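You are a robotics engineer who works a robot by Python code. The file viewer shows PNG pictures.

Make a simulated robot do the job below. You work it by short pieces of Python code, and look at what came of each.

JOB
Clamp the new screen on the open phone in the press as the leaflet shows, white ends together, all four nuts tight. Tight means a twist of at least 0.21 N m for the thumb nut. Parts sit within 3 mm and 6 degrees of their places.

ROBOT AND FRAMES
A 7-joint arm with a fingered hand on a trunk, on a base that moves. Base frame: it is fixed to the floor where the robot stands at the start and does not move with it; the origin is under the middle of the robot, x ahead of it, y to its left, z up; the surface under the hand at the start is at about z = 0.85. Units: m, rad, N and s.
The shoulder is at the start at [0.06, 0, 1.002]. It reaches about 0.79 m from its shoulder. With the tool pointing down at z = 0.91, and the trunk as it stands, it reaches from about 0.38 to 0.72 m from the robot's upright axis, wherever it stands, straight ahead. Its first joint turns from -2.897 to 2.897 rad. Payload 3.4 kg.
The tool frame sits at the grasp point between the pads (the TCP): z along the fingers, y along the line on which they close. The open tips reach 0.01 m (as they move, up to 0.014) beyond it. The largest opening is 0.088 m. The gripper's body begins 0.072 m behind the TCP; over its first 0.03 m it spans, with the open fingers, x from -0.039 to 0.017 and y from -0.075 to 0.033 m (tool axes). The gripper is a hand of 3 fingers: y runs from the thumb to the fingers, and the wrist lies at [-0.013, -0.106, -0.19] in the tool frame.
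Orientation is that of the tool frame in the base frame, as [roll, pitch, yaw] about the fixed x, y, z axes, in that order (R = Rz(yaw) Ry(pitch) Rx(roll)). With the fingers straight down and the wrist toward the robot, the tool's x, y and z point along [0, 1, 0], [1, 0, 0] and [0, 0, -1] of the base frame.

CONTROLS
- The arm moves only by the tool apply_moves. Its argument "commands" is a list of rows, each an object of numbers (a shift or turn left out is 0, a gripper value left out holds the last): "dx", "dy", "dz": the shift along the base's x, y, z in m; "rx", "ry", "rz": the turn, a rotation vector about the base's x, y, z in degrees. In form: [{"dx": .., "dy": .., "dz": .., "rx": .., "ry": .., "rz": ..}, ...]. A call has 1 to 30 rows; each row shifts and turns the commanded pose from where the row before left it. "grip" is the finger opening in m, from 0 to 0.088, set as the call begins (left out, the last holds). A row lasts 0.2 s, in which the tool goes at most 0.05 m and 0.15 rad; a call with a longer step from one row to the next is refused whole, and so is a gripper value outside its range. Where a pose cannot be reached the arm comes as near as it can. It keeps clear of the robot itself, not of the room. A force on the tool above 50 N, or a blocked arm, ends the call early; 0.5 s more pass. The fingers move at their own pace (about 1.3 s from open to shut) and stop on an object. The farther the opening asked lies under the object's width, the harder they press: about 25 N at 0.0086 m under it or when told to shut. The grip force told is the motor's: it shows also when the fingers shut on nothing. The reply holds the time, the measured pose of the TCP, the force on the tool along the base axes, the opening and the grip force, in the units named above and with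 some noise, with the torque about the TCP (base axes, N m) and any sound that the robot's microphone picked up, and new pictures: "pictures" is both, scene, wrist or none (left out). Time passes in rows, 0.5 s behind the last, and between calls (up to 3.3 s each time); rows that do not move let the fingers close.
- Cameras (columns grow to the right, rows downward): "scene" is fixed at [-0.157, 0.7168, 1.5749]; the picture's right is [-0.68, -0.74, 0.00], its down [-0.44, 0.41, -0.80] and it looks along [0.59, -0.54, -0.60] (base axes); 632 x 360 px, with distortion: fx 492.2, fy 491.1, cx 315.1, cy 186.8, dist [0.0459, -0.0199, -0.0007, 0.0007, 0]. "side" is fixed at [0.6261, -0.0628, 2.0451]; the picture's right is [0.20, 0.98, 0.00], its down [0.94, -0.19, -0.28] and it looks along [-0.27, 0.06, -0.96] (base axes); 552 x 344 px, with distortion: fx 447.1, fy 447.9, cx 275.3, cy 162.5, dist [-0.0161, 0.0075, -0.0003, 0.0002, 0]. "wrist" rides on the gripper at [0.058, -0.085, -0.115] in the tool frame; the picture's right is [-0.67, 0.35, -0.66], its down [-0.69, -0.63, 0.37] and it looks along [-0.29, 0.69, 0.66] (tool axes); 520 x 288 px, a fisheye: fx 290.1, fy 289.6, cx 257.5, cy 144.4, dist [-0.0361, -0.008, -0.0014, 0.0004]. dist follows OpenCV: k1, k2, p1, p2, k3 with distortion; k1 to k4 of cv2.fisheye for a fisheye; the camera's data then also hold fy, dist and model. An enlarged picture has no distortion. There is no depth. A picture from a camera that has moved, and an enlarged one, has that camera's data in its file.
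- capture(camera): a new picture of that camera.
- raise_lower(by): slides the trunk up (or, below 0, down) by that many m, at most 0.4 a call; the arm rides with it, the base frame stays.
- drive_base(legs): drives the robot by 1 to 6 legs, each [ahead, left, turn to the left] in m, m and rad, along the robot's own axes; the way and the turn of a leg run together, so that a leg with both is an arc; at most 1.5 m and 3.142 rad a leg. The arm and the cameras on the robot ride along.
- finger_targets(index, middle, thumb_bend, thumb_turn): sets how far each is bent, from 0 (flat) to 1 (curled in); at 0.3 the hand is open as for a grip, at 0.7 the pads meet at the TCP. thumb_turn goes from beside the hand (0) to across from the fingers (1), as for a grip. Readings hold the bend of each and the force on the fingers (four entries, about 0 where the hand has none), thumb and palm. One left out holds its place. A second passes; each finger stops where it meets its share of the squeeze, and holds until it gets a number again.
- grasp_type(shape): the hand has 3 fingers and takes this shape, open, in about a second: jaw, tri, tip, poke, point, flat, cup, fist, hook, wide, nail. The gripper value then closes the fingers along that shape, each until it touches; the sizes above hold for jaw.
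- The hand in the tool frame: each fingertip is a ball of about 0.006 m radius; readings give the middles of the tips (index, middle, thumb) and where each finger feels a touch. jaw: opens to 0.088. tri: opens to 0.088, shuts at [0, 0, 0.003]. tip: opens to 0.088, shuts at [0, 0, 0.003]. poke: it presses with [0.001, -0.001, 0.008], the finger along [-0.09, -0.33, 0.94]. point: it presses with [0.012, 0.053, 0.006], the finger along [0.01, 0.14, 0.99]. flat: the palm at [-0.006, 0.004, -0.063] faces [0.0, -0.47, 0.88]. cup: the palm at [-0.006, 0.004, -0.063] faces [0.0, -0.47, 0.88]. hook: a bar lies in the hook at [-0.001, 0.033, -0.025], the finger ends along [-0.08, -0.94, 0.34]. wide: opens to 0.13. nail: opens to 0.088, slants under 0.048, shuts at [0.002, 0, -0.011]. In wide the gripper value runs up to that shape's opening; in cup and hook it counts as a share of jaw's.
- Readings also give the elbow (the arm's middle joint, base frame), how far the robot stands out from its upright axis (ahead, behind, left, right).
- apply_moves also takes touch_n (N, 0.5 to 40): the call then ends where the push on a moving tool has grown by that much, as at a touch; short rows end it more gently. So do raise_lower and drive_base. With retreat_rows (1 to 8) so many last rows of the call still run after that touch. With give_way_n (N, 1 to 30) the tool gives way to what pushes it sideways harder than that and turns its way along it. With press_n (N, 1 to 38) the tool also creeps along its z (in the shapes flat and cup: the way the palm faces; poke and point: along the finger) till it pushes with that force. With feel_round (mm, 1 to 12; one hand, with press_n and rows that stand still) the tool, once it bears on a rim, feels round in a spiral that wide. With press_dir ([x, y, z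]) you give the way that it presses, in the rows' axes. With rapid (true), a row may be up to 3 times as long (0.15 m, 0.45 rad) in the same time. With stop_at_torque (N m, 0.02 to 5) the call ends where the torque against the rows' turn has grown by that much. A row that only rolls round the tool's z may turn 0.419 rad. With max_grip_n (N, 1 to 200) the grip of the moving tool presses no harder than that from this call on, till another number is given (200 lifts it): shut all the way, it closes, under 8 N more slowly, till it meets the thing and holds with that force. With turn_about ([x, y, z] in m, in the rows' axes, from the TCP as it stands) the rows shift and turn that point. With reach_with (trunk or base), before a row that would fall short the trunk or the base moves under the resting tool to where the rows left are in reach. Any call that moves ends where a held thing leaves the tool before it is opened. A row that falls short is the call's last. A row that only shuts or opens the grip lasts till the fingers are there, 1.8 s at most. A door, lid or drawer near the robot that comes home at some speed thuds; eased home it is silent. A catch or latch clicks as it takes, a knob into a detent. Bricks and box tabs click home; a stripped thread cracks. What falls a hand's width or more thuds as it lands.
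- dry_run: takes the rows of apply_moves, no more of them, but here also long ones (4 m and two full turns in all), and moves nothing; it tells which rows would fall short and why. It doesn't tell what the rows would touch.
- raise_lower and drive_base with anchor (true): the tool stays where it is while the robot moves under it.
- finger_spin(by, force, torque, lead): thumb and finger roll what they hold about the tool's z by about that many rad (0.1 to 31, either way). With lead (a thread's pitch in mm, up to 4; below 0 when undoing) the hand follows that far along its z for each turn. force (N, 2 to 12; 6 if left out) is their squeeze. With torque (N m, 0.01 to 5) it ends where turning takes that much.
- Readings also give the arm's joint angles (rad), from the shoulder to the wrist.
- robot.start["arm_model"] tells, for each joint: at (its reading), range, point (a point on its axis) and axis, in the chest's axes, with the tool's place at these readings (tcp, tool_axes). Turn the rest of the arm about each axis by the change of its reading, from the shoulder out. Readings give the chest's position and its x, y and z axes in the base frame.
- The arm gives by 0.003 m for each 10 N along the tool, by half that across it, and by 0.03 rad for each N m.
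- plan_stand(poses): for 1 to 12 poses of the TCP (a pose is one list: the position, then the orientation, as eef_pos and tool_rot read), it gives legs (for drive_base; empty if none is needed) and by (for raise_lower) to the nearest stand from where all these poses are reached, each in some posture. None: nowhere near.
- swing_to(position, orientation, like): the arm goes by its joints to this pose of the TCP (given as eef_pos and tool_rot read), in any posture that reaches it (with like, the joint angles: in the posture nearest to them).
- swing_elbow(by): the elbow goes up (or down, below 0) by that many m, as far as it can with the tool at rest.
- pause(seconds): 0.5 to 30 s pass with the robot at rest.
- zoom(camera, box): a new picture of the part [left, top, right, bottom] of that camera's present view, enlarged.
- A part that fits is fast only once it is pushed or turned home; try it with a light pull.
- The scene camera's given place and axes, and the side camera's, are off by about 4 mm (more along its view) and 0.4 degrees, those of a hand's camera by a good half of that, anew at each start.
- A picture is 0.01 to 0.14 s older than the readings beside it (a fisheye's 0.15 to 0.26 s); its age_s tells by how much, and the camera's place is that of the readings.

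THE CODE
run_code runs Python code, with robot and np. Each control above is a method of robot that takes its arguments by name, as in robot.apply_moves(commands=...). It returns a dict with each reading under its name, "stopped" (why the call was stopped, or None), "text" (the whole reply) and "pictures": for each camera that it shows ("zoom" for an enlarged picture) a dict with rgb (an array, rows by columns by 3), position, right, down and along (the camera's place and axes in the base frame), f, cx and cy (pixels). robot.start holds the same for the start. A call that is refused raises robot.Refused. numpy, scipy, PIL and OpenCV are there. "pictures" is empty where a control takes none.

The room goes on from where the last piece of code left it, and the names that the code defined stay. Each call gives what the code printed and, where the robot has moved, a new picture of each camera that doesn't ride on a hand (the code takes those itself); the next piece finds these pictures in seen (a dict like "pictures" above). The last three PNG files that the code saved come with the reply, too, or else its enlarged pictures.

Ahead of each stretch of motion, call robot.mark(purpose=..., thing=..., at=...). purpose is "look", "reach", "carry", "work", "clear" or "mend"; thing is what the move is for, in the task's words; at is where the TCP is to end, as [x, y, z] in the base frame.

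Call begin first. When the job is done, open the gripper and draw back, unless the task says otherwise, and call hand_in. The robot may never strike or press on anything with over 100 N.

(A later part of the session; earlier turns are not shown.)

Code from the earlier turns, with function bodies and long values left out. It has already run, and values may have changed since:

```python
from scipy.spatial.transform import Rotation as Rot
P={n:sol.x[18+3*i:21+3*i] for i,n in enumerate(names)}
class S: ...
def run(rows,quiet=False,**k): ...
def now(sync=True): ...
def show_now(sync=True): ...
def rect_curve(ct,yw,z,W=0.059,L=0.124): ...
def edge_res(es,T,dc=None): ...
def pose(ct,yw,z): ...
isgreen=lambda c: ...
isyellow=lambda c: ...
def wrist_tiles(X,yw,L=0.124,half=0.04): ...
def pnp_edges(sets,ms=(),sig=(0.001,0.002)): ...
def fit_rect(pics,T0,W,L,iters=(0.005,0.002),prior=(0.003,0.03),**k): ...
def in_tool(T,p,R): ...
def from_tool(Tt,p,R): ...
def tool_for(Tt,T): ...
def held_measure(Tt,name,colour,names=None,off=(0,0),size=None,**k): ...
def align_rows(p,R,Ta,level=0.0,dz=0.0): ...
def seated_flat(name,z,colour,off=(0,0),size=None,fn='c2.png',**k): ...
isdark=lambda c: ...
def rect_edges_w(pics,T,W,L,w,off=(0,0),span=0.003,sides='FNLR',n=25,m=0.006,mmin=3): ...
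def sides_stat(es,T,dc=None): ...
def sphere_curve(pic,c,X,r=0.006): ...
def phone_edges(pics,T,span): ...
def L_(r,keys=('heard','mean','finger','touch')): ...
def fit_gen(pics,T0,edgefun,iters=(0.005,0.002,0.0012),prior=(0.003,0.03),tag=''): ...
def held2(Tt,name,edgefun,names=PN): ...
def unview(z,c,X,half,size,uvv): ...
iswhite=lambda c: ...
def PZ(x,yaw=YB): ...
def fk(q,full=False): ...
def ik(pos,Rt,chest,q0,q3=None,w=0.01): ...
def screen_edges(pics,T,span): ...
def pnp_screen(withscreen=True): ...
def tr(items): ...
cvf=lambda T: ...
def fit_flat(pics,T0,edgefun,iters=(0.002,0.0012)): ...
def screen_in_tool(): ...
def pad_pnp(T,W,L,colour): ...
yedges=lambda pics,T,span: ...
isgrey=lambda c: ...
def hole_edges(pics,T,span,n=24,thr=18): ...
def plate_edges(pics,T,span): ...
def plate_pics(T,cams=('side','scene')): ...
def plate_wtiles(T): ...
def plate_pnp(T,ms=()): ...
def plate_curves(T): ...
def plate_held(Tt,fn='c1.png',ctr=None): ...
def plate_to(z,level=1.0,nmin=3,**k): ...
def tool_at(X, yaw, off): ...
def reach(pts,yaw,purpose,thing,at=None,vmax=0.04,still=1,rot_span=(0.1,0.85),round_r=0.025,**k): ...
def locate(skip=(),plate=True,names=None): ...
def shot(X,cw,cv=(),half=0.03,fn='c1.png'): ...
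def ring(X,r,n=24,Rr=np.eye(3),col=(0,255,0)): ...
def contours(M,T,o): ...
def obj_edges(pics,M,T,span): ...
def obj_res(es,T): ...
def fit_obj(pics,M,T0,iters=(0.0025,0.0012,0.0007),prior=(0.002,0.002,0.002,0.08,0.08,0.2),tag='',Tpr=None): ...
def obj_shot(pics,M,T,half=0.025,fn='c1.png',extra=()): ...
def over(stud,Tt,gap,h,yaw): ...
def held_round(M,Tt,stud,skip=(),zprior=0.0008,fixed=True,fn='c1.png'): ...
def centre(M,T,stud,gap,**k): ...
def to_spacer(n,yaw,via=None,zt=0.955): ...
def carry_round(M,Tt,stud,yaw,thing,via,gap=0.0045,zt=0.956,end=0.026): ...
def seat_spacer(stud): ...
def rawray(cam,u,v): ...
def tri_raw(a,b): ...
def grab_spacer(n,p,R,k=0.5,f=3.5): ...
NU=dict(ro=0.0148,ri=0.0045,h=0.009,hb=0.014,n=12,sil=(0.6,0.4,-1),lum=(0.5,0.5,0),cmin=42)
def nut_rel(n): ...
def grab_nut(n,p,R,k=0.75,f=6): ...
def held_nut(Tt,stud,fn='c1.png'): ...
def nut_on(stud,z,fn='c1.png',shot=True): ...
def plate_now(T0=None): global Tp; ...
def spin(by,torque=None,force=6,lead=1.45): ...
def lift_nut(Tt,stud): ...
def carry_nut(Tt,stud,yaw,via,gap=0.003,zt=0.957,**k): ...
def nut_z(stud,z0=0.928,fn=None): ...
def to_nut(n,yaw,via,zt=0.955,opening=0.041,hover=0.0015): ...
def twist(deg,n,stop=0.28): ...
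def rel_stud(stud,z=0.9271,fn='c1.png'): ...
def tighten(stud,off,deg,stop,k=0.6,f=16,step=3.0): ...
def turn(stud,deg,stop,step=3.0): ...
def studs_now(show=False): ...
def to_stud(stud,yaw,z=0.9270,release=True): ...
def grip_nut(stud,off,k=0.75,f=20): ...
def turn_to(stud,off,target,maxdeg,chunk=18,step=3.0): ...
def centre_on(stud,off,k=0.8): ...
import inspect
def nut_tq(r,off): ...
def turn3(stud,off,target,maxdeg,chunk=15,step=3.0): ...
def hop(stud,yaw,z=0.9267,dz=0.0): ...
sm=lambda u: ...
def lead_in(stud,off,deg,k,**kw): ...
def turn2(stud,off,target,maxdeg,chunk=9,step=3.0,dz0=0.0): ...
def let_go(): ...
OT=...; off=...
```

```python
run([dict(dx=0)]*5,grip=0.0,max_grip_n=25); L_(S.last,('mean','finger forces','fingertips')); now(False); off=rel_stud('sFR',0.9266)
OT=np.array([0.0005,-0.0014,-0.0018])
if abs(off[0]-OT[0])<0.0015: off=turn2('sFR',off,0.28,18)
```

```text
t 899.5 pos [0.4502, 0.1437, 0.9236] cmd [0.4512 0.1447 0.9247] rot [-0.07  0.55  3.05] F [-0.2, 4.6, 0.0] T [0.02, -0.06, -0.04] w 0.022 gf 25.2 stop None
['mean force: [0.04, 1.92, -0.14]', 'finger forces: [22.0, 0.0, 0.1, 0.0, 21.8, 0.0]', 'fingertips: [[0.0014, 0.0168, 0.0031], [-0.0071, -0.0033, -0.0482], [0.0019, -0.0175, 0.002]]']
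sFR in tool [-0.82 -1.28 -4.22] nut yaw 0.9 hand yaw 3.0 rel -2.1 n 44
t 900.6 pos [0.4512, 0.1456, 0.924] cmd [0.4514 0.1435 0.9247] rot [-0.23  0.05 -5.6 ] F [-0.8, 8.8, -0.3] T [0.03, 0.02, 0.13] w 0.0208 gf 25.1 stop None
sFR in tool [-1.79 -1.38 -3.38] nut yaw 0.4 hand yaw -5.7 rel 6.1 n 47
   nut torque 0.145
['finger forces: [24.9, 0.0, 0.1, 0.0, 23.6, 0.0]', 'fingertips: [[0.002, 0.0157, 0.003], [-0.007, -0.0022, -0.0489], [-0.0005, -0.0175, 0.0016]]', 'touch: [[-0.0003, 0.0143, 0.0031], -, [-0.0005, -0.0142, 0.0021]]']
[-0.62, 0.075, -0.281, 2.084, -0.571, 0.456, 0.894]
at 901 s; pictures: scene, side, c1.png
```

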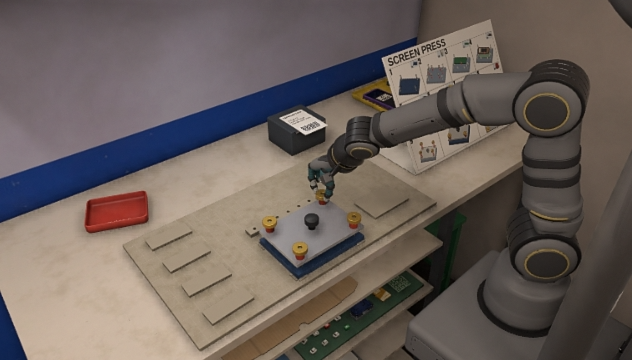

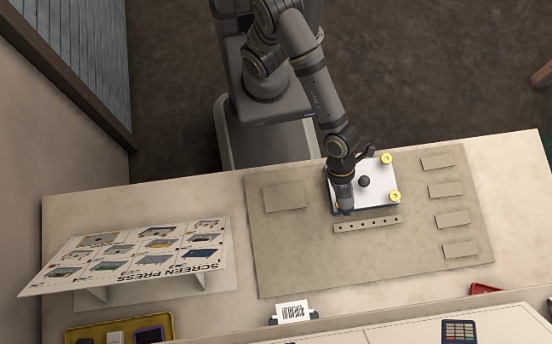

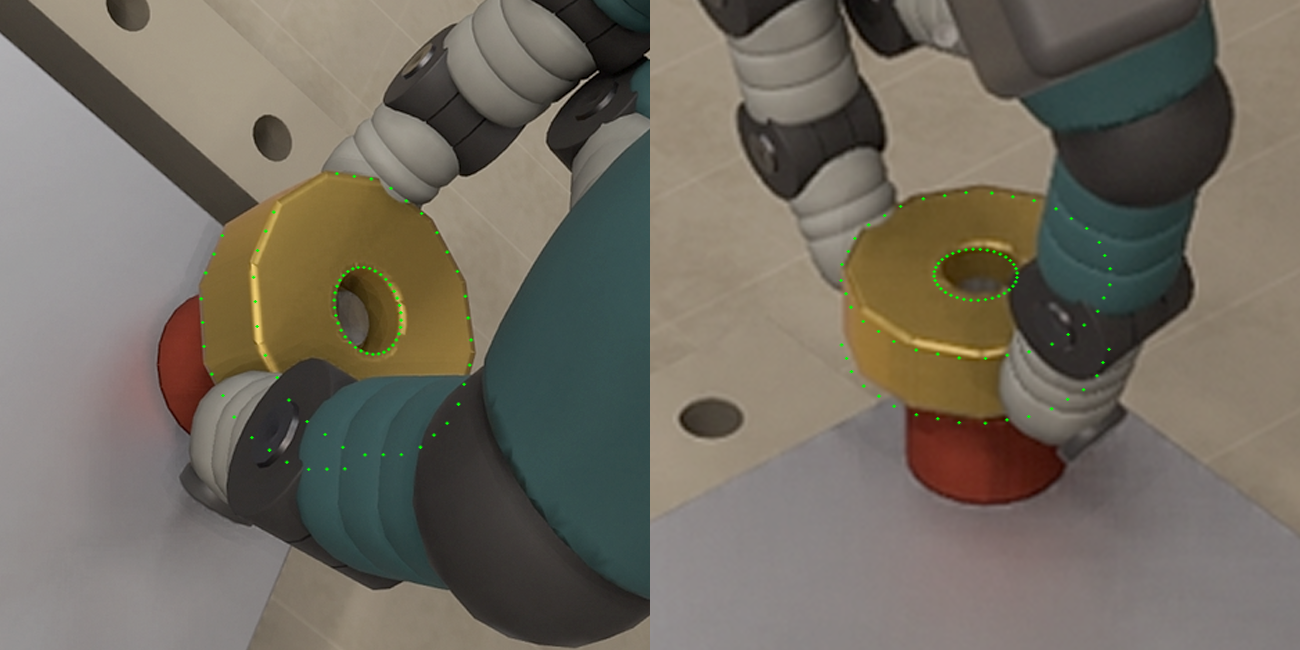

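```python
robot.mark(purpose='mend',thing='thumb nut',at=[float(v) for v in S.p])
run([dict(dx=0)]+[dict(rz=3.5)]*2,grip=0.036); show_now(False); off=rel_stud('sFR',0.9266)
Pk={k:P[k].copy() for k in P}; studs_now(); P['sFR']=Pk['sFR']; P['sNR']=Pk['sNR']
```

```text
t 903.6 pos [0.4515, 0.142, 0.9239] cmd [0.4514 0.1435 0.9247] rot [-0.    0.21  1.04] F [-0.3, -0.8, 0.6] T [-0.03, 0.01, 0.0] w 0.0369 gf 0.1 stop None
tool [0.4512 0.1414 0.9239] err mm [-0.13 -2.14 -0.79] rot [-0.01  0.27  0.96]
sFR in tool [ 2.37 -0.96 -3.36] nut yaw 1.6 hand yaw 1.0 rel 0.7 n 49
sFL [0.4573 0.2831] moved [0.09 0.02] yaw 3.5 n 58
sFR [0.4503 0.1446] moved [0.48 1.23] yaw 2.8 n 3
sNL [0.3573 0.2886] moved [ 0.01 -0.06] yaw 26.4 n 54
sNR [0.3505 0.1506] moved [0.65 1.65] yaw 26.9 n 0
at 904 s; pictures: scene, side, c1.png
```

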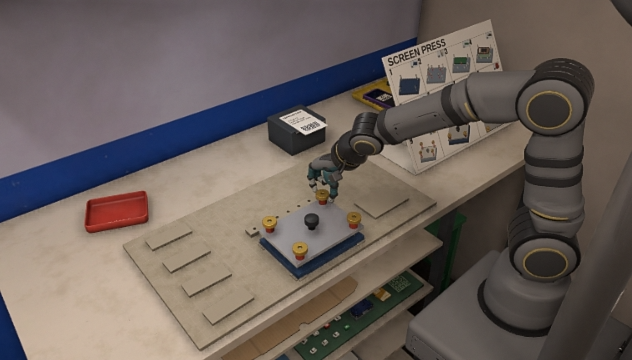

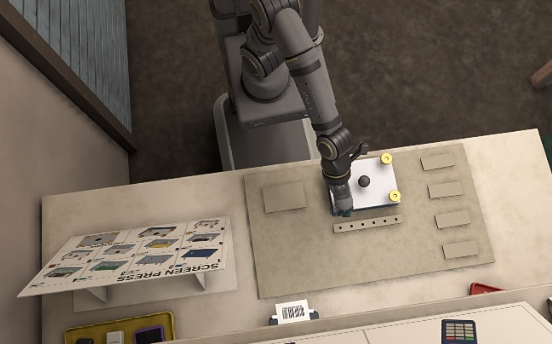

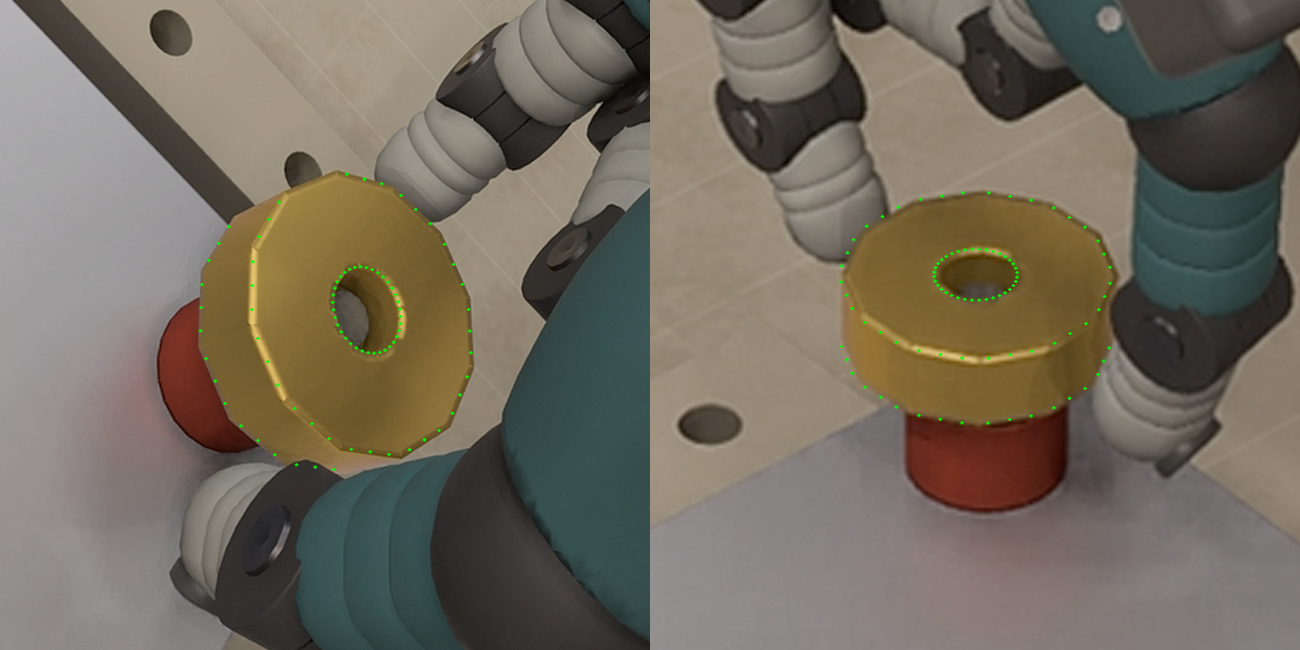

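```python
robot.mark(purpose='work',thing='thumb nut',at=[float(v) for v in S.p+[0,0,0.001]])
run([dict(dz=0.0012)]+[dict(dx=0)]*4,grip=0.0,max_grip_n=25); L_(S.last,('mean','finger forces','fingertips','touch')); now(False); off=rel_stud('sFR',0.9266)
```

```text
t 905.1 pos [0.4521, 0.14, 0.9245] cmd [0.4514 0.1435 0.9259] rot [-0.    0.21  1.04] F [-0.1, -4.0, -0.2] T [-0.02, -0.01, -0.01] w 0.0217 gf 24.5 stop None
['mean force: [0.16, -1.75, 0.17]', 'finger forces: [20.7, 0.0, 0.1, 0.0, 20.5, 0.1]', 'fingertips: [[0.0003, 0.0176, 0.0031], [-0.0068, -0.0028, -0.0461], [-0.0013, -0.0168, 0.0017]]', 'touch: [[0.0007, 0.0137, 0.0029], -, [-0.0003, -0.0143, 0.0022]]']
sFR in tool [ 3.44 -1.09 -2.44] nut yaw 0.3 hand yaw 0.9 rel -0.5 n 46
at 905 s; pictures: scene, side, c1.png
```

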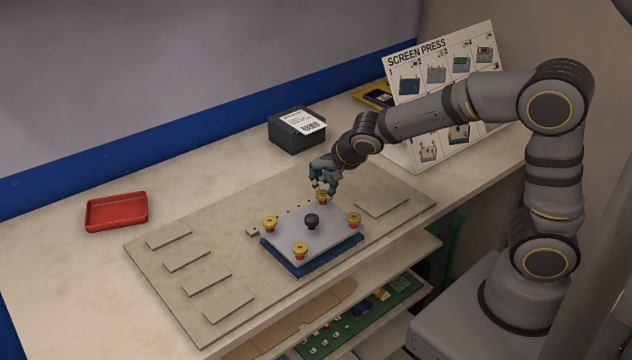

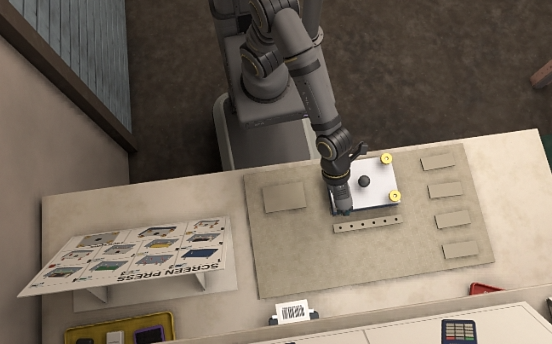

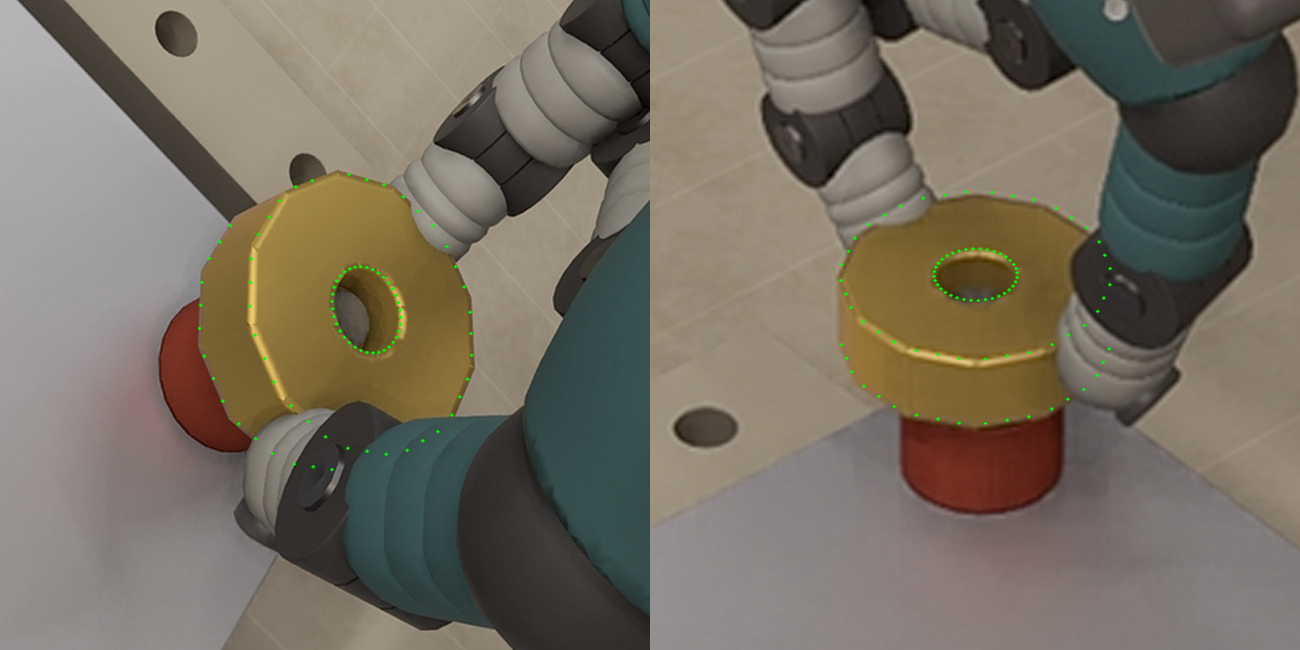

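```python
OT=np.array([0.0028,-0.0014,-0.0018])
off=turn2('sFR',off,0.28,9)
OT=np.array([0.0019,-0.0014,-0.0018])
if np.linalg.norm(S.last['wrist_force'])<6.5 and abs(off[0]-OT[0])<0.0022:
    OT[0]=0.5*(OT[0]+off[0]); off=turn2('sFR',off,0.28,8,chunk=8,step=8/3)
```

```text
t 906.2 pos [0.4522, 0.1399, 0.9247] cmd [0.4508 0.1439 0.9259] rot [-0.21  0.28 -7.95] F [0.5, -3.4, 0.0] T [0.01, -0.03, 0.03] w 0.0208 gf 25.3 stop None
sFR in tool [ 3.34 -1.45 -2.42] nut yaw 29.4 hand yaw -8.1 rel 7.6 n 49
   nut torque 0.029
['finger forces: [20.5, 0.1, 0.0, 0.1, 21.0, 0.0]', 'fingertips: [[0.0, 0.0164, 0.0027], [-0.0074, -0.002, -0.0491], [-0.0037, -0.0167, 0.002]]', 'touch: [[0.0002, 0.0124, 0.0026], -, [-0.0017, -0.0141, 0.0024]]']
[-0.62, 0.077, -0.279, 2.077, -0.597, 0.487, 0.948]
t 907.3 pos [0.4503, 0.1397, 0.925] cmd [0.4505 0.1442 0.9259] rot [ -0.27   0.13 -15.8 ] F [0.7, -6.8, -0.1] T [-0.05, -0.05, 0.11] w 0.021 gf 25.2 stop None
sFR in tool [ 4.78 -1.74 -2.52] nut yaw 29.9 hand yaw -15.9 rel -14.2 n 58
   nut torque 0.111
['finger forces: [22.2, 0.0, 0.0, 0.0, 21.9, 0.1]', 'fingertips: [[0.0005, 0.0158, 0.003], [-0.0074, -0.0012, -0.0499], [-0.0039, -0.0161, 0.0007]]', 'touch: [[0.0027, 0.0126, 0.0031], -, [-0.0018, -0.0125, 0.0005]]']
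[-0.661, 0.094, -0.281, 2.059, -0.696, 0.576, 1.175]
at 907 s; pictures: scene, side, c1.png
```

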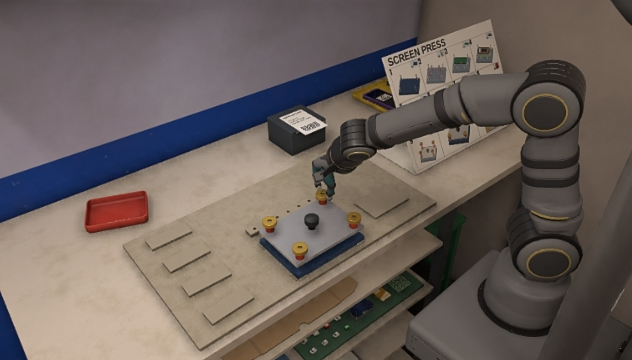

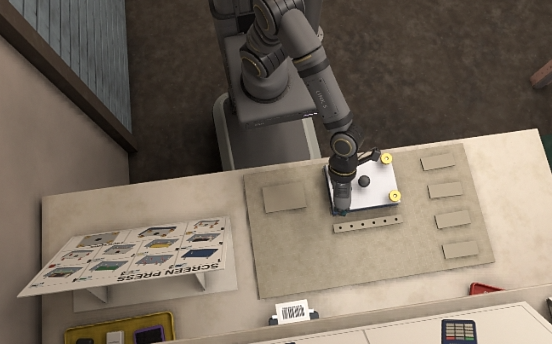

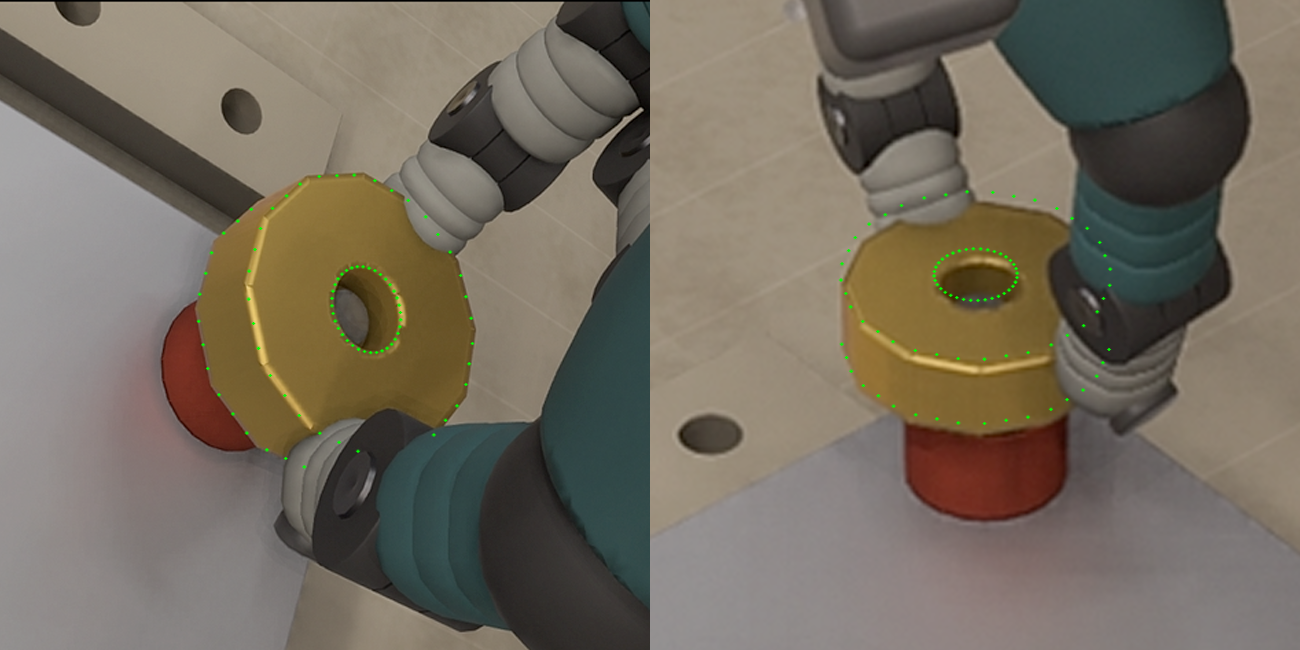

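```python
robot.mark(purpose='mend',thing='thumb nut',at=[float(v) for v in S.p])
run([dict(dx=0)]*3,grip=0.036); show_now(False); off=rel_stud('sFR',0.9266)
print(type(NU))
try:
    for k,v in (NU.items() if isinstance(NU,dict) else enumerate(NU)):
        print(k, np.array(v).shape if not isinstance(v,(dict,tuple,list)) else type(v), str(v)[:400])
        if isinstance(k,int) and k>3: break
except Exception as e: print(e)
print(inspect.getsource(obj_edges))
```

```text
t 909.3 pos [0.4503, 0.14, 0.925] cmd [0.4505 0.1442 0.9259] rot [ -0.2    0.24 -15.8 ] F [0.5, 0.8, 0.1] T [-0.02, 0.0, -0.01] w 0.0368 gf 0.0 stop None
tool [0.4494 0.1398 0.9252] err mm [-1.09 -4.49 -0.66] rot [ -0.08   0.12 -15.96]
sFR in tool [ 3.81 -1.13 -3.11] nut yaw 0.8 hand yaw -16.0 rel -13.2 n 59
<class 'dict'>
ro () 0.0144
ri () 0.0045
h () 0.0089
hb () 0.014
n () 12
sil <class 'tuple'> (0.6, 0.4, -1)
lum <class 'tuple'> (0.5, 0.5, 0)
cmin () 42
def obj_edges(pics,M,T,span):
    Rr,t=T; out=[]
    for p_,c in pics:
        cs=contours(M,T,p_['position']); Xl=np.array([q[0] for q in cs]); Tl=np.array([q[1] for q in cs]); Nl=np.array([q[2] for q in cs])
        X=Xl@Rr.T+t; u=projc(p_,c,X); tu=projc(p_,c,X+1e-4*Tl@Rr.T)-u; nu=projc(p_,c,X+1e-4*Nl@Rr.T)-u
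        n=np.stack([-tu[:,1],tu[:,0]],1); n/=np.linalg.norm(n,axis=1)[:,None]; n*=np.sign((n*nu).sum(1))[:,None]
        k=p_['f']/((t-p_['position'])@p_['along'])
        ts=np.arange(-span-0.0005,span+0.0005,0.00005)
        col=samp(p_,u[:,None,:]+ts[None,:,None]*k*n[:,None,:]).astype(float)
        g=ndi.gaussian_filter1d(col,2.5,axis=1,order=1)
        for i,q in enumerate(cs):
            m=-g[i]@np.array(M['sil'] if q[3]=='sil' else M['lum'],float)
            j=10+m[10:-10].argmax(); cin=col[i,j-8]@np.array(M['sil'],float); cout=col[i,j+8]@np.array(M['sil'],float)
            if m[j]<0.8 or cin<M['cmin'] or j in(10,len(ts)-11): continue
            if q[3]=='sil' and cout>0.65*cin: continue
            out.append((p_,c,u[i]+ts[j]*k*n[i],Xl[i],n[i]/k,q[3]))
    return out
at 909 s; pictures: scene, side, c1.png
```

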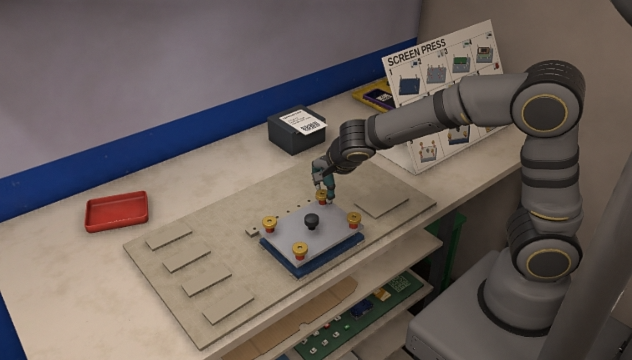

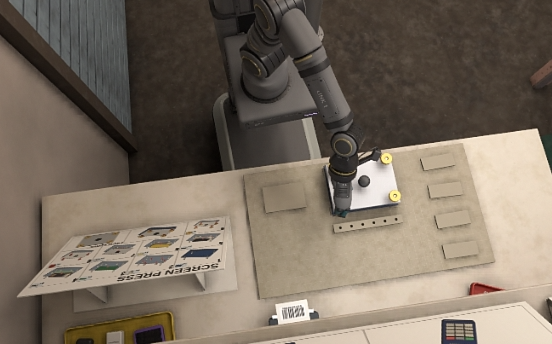

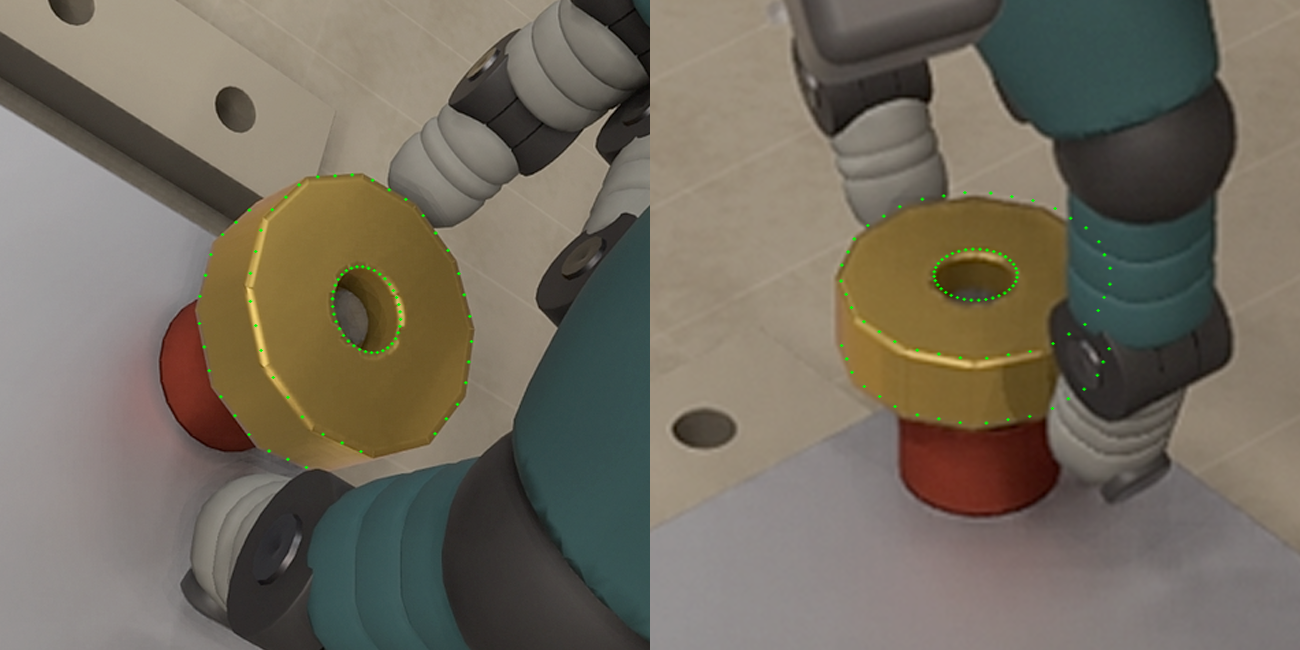

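```python
Pk={k:P[k].copy() for k in P}; studs_now(); P['sFR']=Pk['sFR']; P['sNR']=Pk['sNR']
```

```text
sFL [0.4572 0.2831] moved [-0.09 -0.01] yaw 4.6 n 56
sFR [0.4503 0.1446] moved [0.48 1.23] yaw 2.8 n 0
sNL [0.3573 0.2887] moved [0.01 0.1 ] yaw 26.8 n 53
sNR [0.3505 0.1506] moved [0.65 1.65] yaw 26.9 n 4
at 909 s; pictures: 2887_zoom.png, 2888_zoom.png, 2889_zoom.png
```

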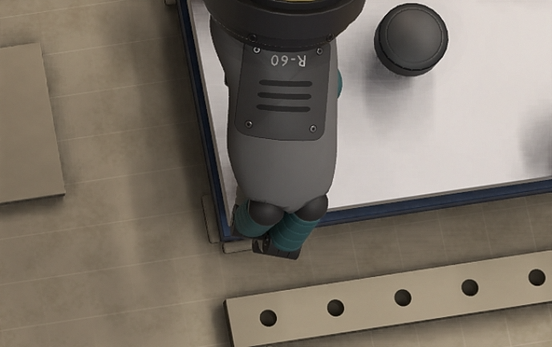

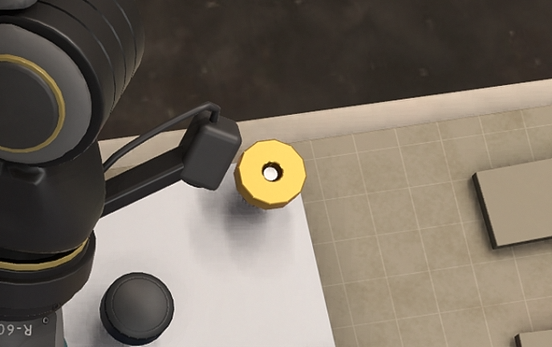

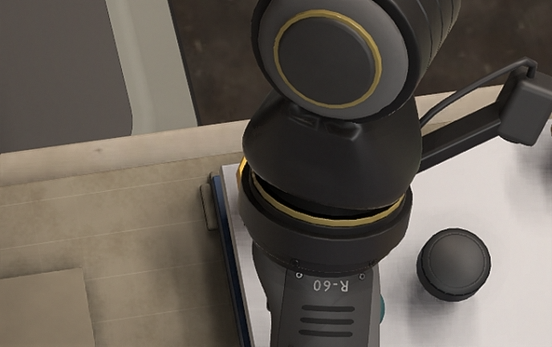

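```python
OT=np.array([0.0019,-0.0012,-0.0020])
robot.mark(purpose='mend',thing='thumb nut',at=[float(v) for v in S.p])
rr=(S.tR@off)*[1,1,0]; c=rr-Rot.from_rotvec([0,0,-9],degrees=True).apply(rr); c[2]=0.0006
run([dict(rz=-4.5,dx=float(c[0]/2),dy=float(c[1]/2),dz=float(c[2]/2))]*2,quiet=True); show_now(False); off=rel_stud('sFR',0.9266)
if abs(off[0]-OT[0])>0.0003: off=lead_in('sFR',off,2.0,np.array([0.9,0.7,0.7]))
```

```text
tool [0.4495 0.1424 0.926 ] err mm [-0.34 -1.88 -0.51] rot [  0.21   0.35 -25.13]
sFR in tool [ 2.65 -0.41 -1.4 ] nut yaw 29.4 hand yaw -25.1 rel -5.4 n 59
tool [0.4499 0.1437 0.9263] err mm [-0.76 -0.99  0.21] rot [  0.2    0.37 -26.98]
sFR in tool [ 1.8  -0.19 -1.4 ] nut yaw 0.6 hand yaw -27.0 rel -2.4 n 59
at 911 s; pictures: scene, side, c1.png
```

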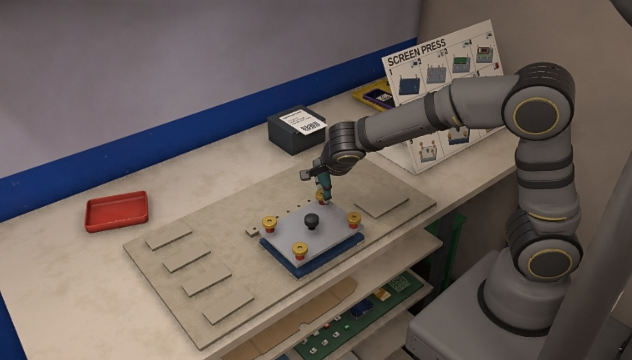

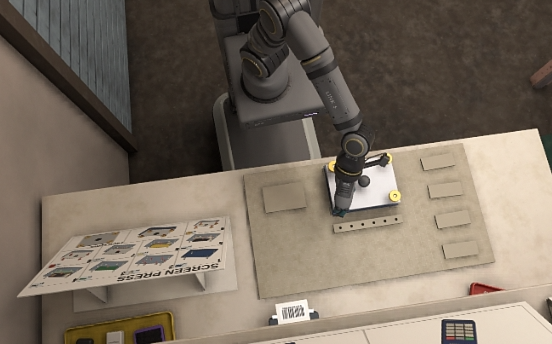

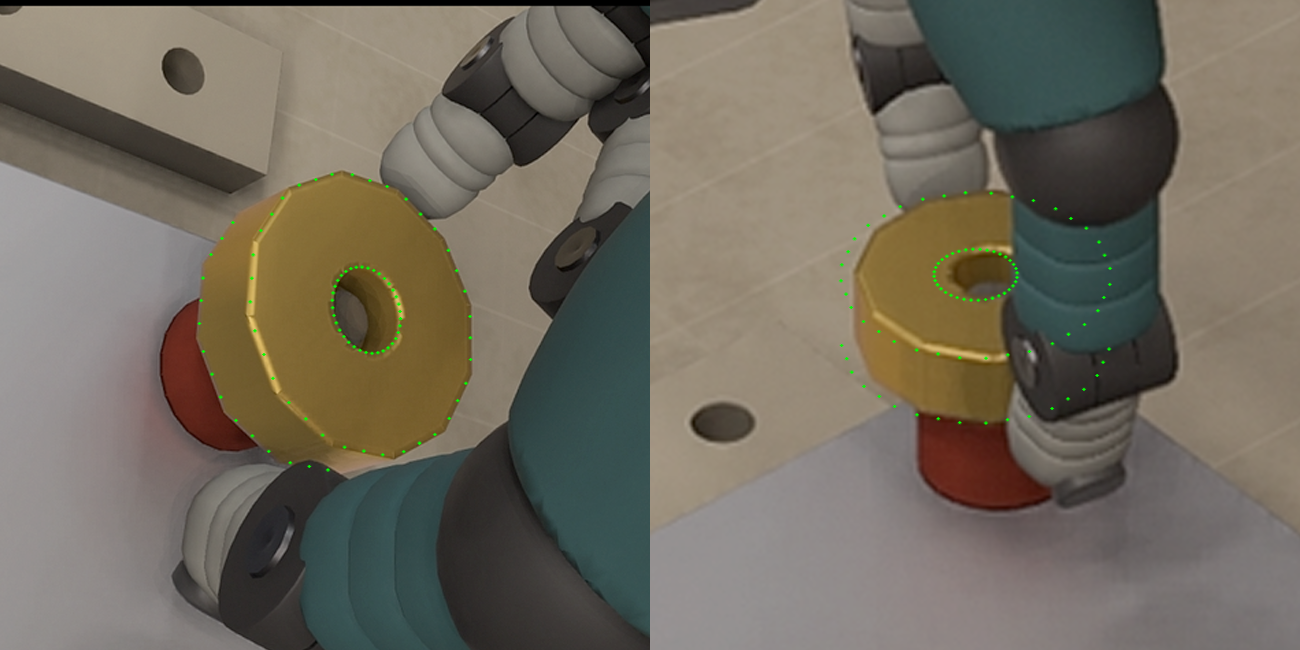

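```python
def try_turn(stud,off,deg=9,step=3.0,cx=0.0):
    n=int(round(deg/step)); rr=(S.tR@off)*[1,1,0]; c=rr-Rot.from_rotvec([0,0,-deg],degrees=True).apply(rr)+S.tR@np.array([cx,0,0])
    r=run([dict(rz=-deg/n,dx=float(c[0]/n),dy=float(c[1]/n))]*n); now(False); off=rel_stud(stud,0.9266)
    print('   nut torque %.3f'%nut_tq(r,off),'F tool',(S.tR.T@np.array(r['wrist_force'])).round(1),r['finger forces'],[t[0] for t in r['fingertips']])
    return off
def pinch(stud,f=23):
    robot.mark(purpose='work',thing='thumb nut',at=[float(v) for v in S.p])
    r=run([dict(dx=0)]*4,grip=0.0,max_grip_n=f); now(False); off=rel_stud(stud,0.9266); Ft=S.tR.T@np.array(r['wrist_force'])
    print('   F tool',Ft.round(1),r['finger forces'],[t[0] for t in r['fingertips']]); return off,Ft
off,Ft=pinch('sFR')
if abs(Ft[0])<3 and -0.001<off[0]<0.003:
    off=try_turn('sFR',off)
    if np.linalg.norm(S.last['wrist_force'])<6: off=try_turn('sFR',off,8,8/3)
```

```text
t 912.6 pos [0.4511, 0.1421, 0.9253] cmd [0.4506 0.1447 0.9261] rot [  0.14   0.36 -26.92] F [0.3, 0.2, 0.0] T [-0.01, -0.04, 0.01] w 0.0211 gf 23.0 stop None
sFR in tool [ 1.27 -0.37 -1.65] nut yaw 1.7 hand yaw -27.0 rel -1.4 n 49
   F tool [ 0.3  0.2 -0. ] [21.8, 0.1, 0.1, 0.0, 21.5, 0.0] [0.0, -0.0068, -0.0014]
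t 913.7 pos [0.4503, 0.1435, 0.9249] cmd [0.4504 0.1447 0.9261] rot [ -0.03   0.11 -35.51] F [3.6, 2.3, 0.8] T [0.01, -0.02, 0.15] w 0.0211 gf 22.4 stop None
sFR in tool [ 0.19  0.17 -0.67] nut yaw 13.6 hand yaw -35.6 rel -10.8 n 52
   nut torque 0.150 F tool [ 4.   1.6 -0.8] [23.9, 0.1, 0.0, 0.0, 21.4, 0.0] [0.0013, -0.0071, -0.0034]
t 914.8 pos [0.4523, 0.1431, 0.9255] cmd [0.4504 0.1448 0.9261] rot [  0.38   0.01 -43.36] F [3.5, 2.3, 0.0] T [0.01, -0.04, 0.32] w 0.0213 gf 23.2 stop None
sFR in tool [ 0.39 -0.77 -1.92] nut yaw 0.2 hand yaw -43.4 rel 13.6 n 58
   nut torque 0.323 F tool [4.1 1.  0. ] [25.7, 0.0, 0.2, 0.0, 23.3, 0.0] [0.0013, -0.0071, -0.0039]
at 915 s; pictures: scene, side, c1.png
```

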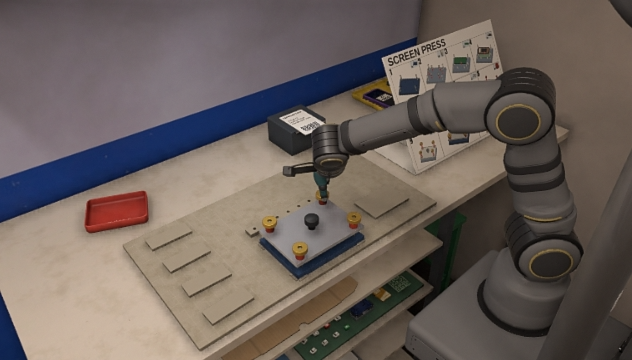

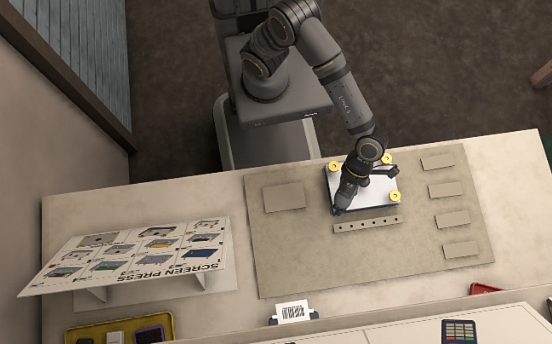

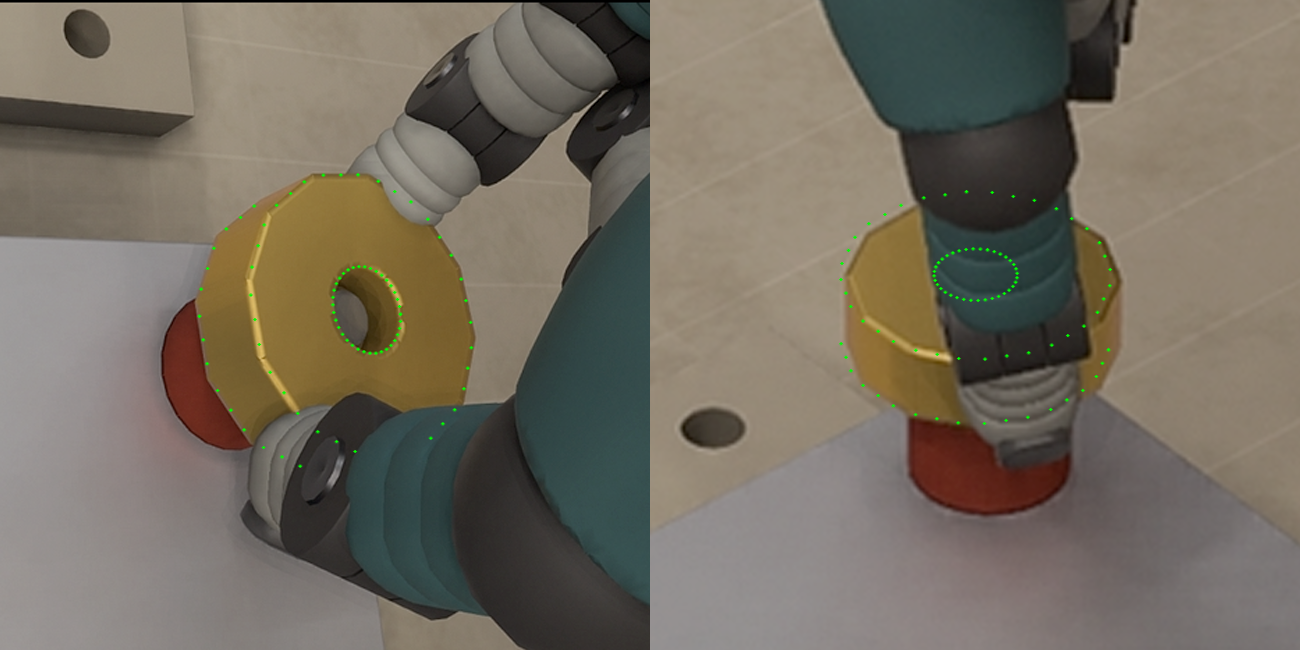

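```python
let_go()
OT=np.array([0.0018,-0.0008,-0.0017])
off=hop('sNR',1.0,z=0.9267)
off=lead_in('sNR',off,2.5,np.array([0.8,0.8,0.7]),grip=0.036)
if abs(off[0]-OT[0])>0.0003 or np.abs(off-OT).max()>0.0013: off=lead_in('sNR',off,1.5,np.array([0.9,0.7,0.7]))
```

```text
t 920.0 pos [0.3485, 0.1457, 0.9254] cmd [0.3508 0.1472 0.925 ] rot [-0.11  0.44 -0.05] F [-1.0, 0.0, -0.1] T [-0.01, 0.01, 0.0] w 0.0422 gf 0.0 stop None
tool [0.3494 0.1458 0.9252] err mm [-1.37 -1.41  0.16] rot [-0.13  0.52 -0.13]
[-0.757, -0.305, -0.272, 2.45, -0.771, 0.525, 1.065]
sNR in tool [ 3.72  0.84 -2.33] nut yaw 24.5 hand yaw -0.1 rel -5.4 n 61
tool [0.3503 0.1477 0.9252] err mm [-1.77 -1.   -0.18] rot [-0.27  0.44 -2.44]
sNR in tool [ 2.27 -0.93 -2.62] nut yaw 23.3 hand yaw -2.4 rel -4.2 n 64
tool [0.3505 0.1471 0.9252] err mm [-1.53 -1.98 -0.82] rot [-0.25  0.29 -3.92]
sNR in tool [ 1.79 -0.54 -2.25] nut yaw 23.0 hand yaw -3.9 rel -3.0 n 59
at 922 s; pictures: scene, side, c1.png
```

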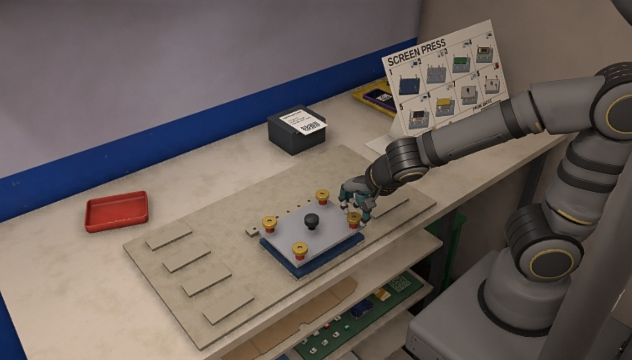

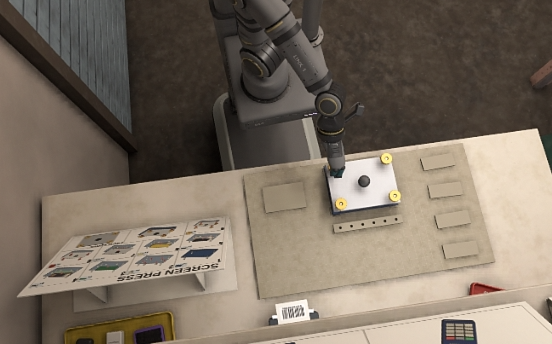

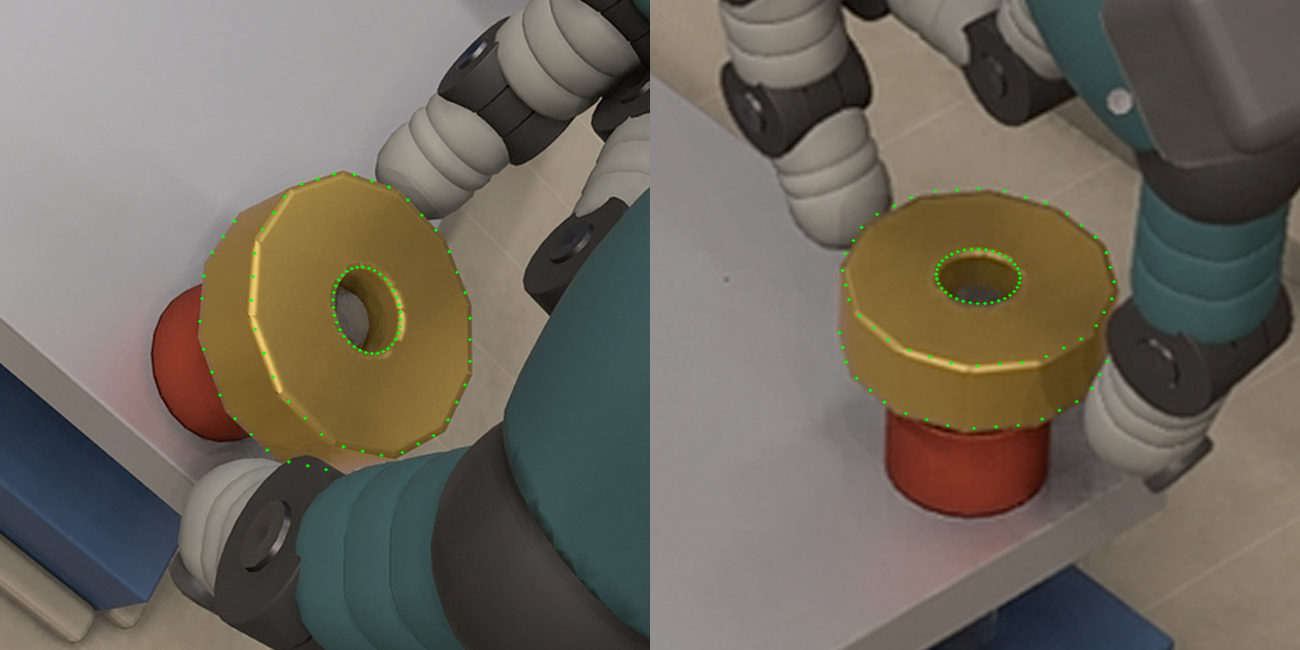

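```python
print(robot.dry_run(commands=[dict(rz=-3)]*10)['text'][:60])
off,Ft=pinch('sNR')
if abs(Ft[0])<3 and -0.001<off[0]<0.003:
    off=try_turn('sNR',off)
    if np.linalg.norm(S.last['wrist_force'])<6: off=try_turn('sNR',off,8,8/3)
```

```text
every row is in reach
fingertips at the last pose, as now be
t 923.6 pos [0.3512, 0.1454, 0.9257] cmd [0.352  0.1491 0.9261] rot [-0.45  0.34 -4.11] F [-0.6, -5.0, -0.1] T [-0.01, -0.05, -0.1] w 0.0234 gf 23.3 stop None
sNR in tool [ 3.51  0.15 -1.36] nut yaw 25.2 hand yaw -4.3 rel -0.5 n 53
   F tool [-5.  -0.2  0.1] [20.0, 0.0, 0.1, 0.0, 18.7, 0.0] [0.0013, -0.0079, -0.0011]
at 924 s; pictures: scene, side, c1.png
```

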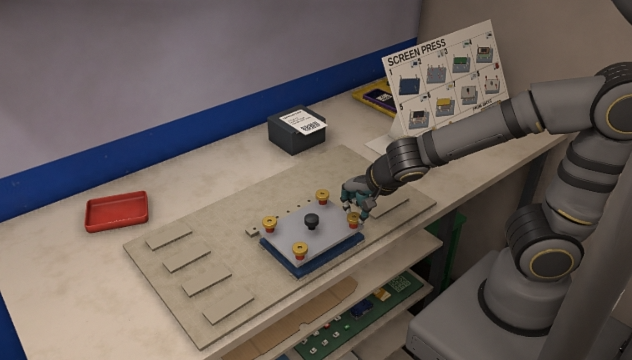

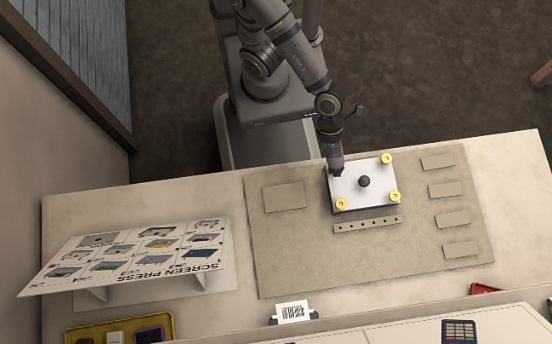

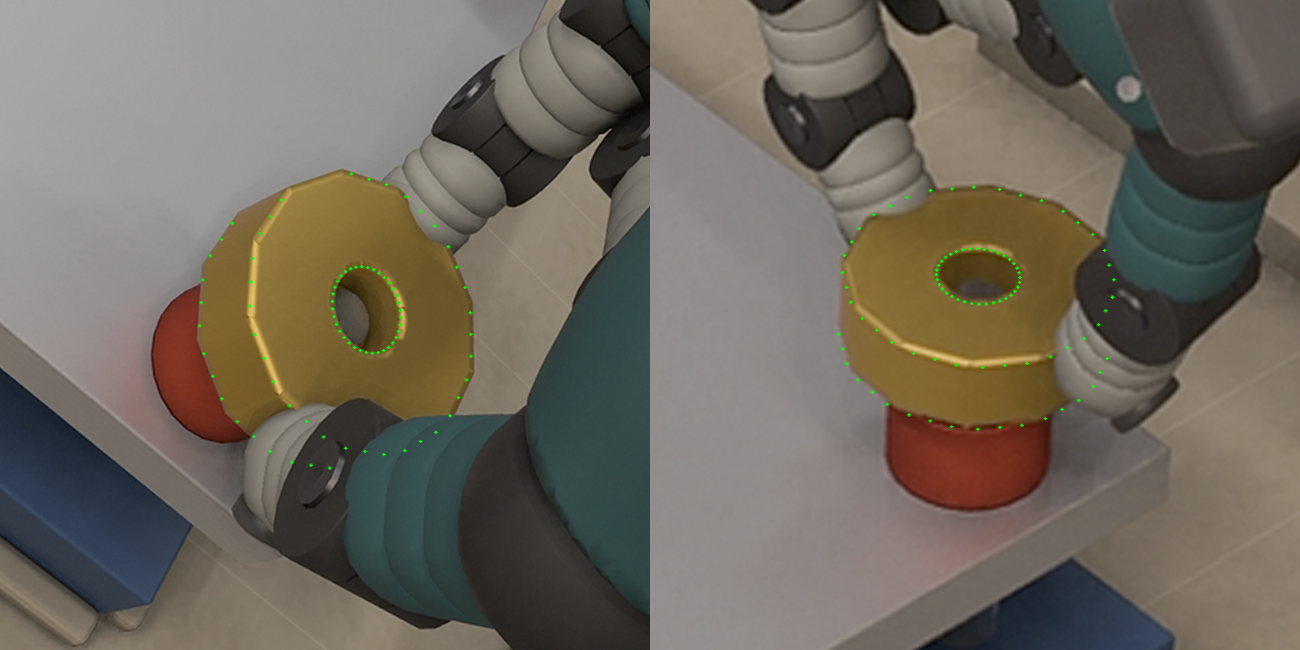

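```python
robot.mark(purpose='mend',thing='thumb nut',at=[float(v) for v in S.p])
d=S.tR@np.array([0.0007,0,0])
run([dict(dx=0),dict(dx=float(d[0]),dy=float(d[1]),rz=-1.0),dict(dx=0)],grip=0.034,quiet=True); show_now(False); off=rel_stud('sNR',0.9266)
OT=np.array([0.0012,-0.0008,-0.0017])
if abs(off[0]-OT[0])>0.00035: off=lead_in('sNR',off,0.7,np.array([0.85,0.5,0.5]))
```

```text
tool [0.35   0.1479 0.9264] err mm [-2.12 -1.92  0.37] rot [-0.44  0.23 -4.75]
sNR in tool [ 0.86 -0.13 -1.51] nut yaw 23.4 hand yaw -4.7 rel -1.8 n 56
at 927 s; pictures: scene, side, c1.png
```

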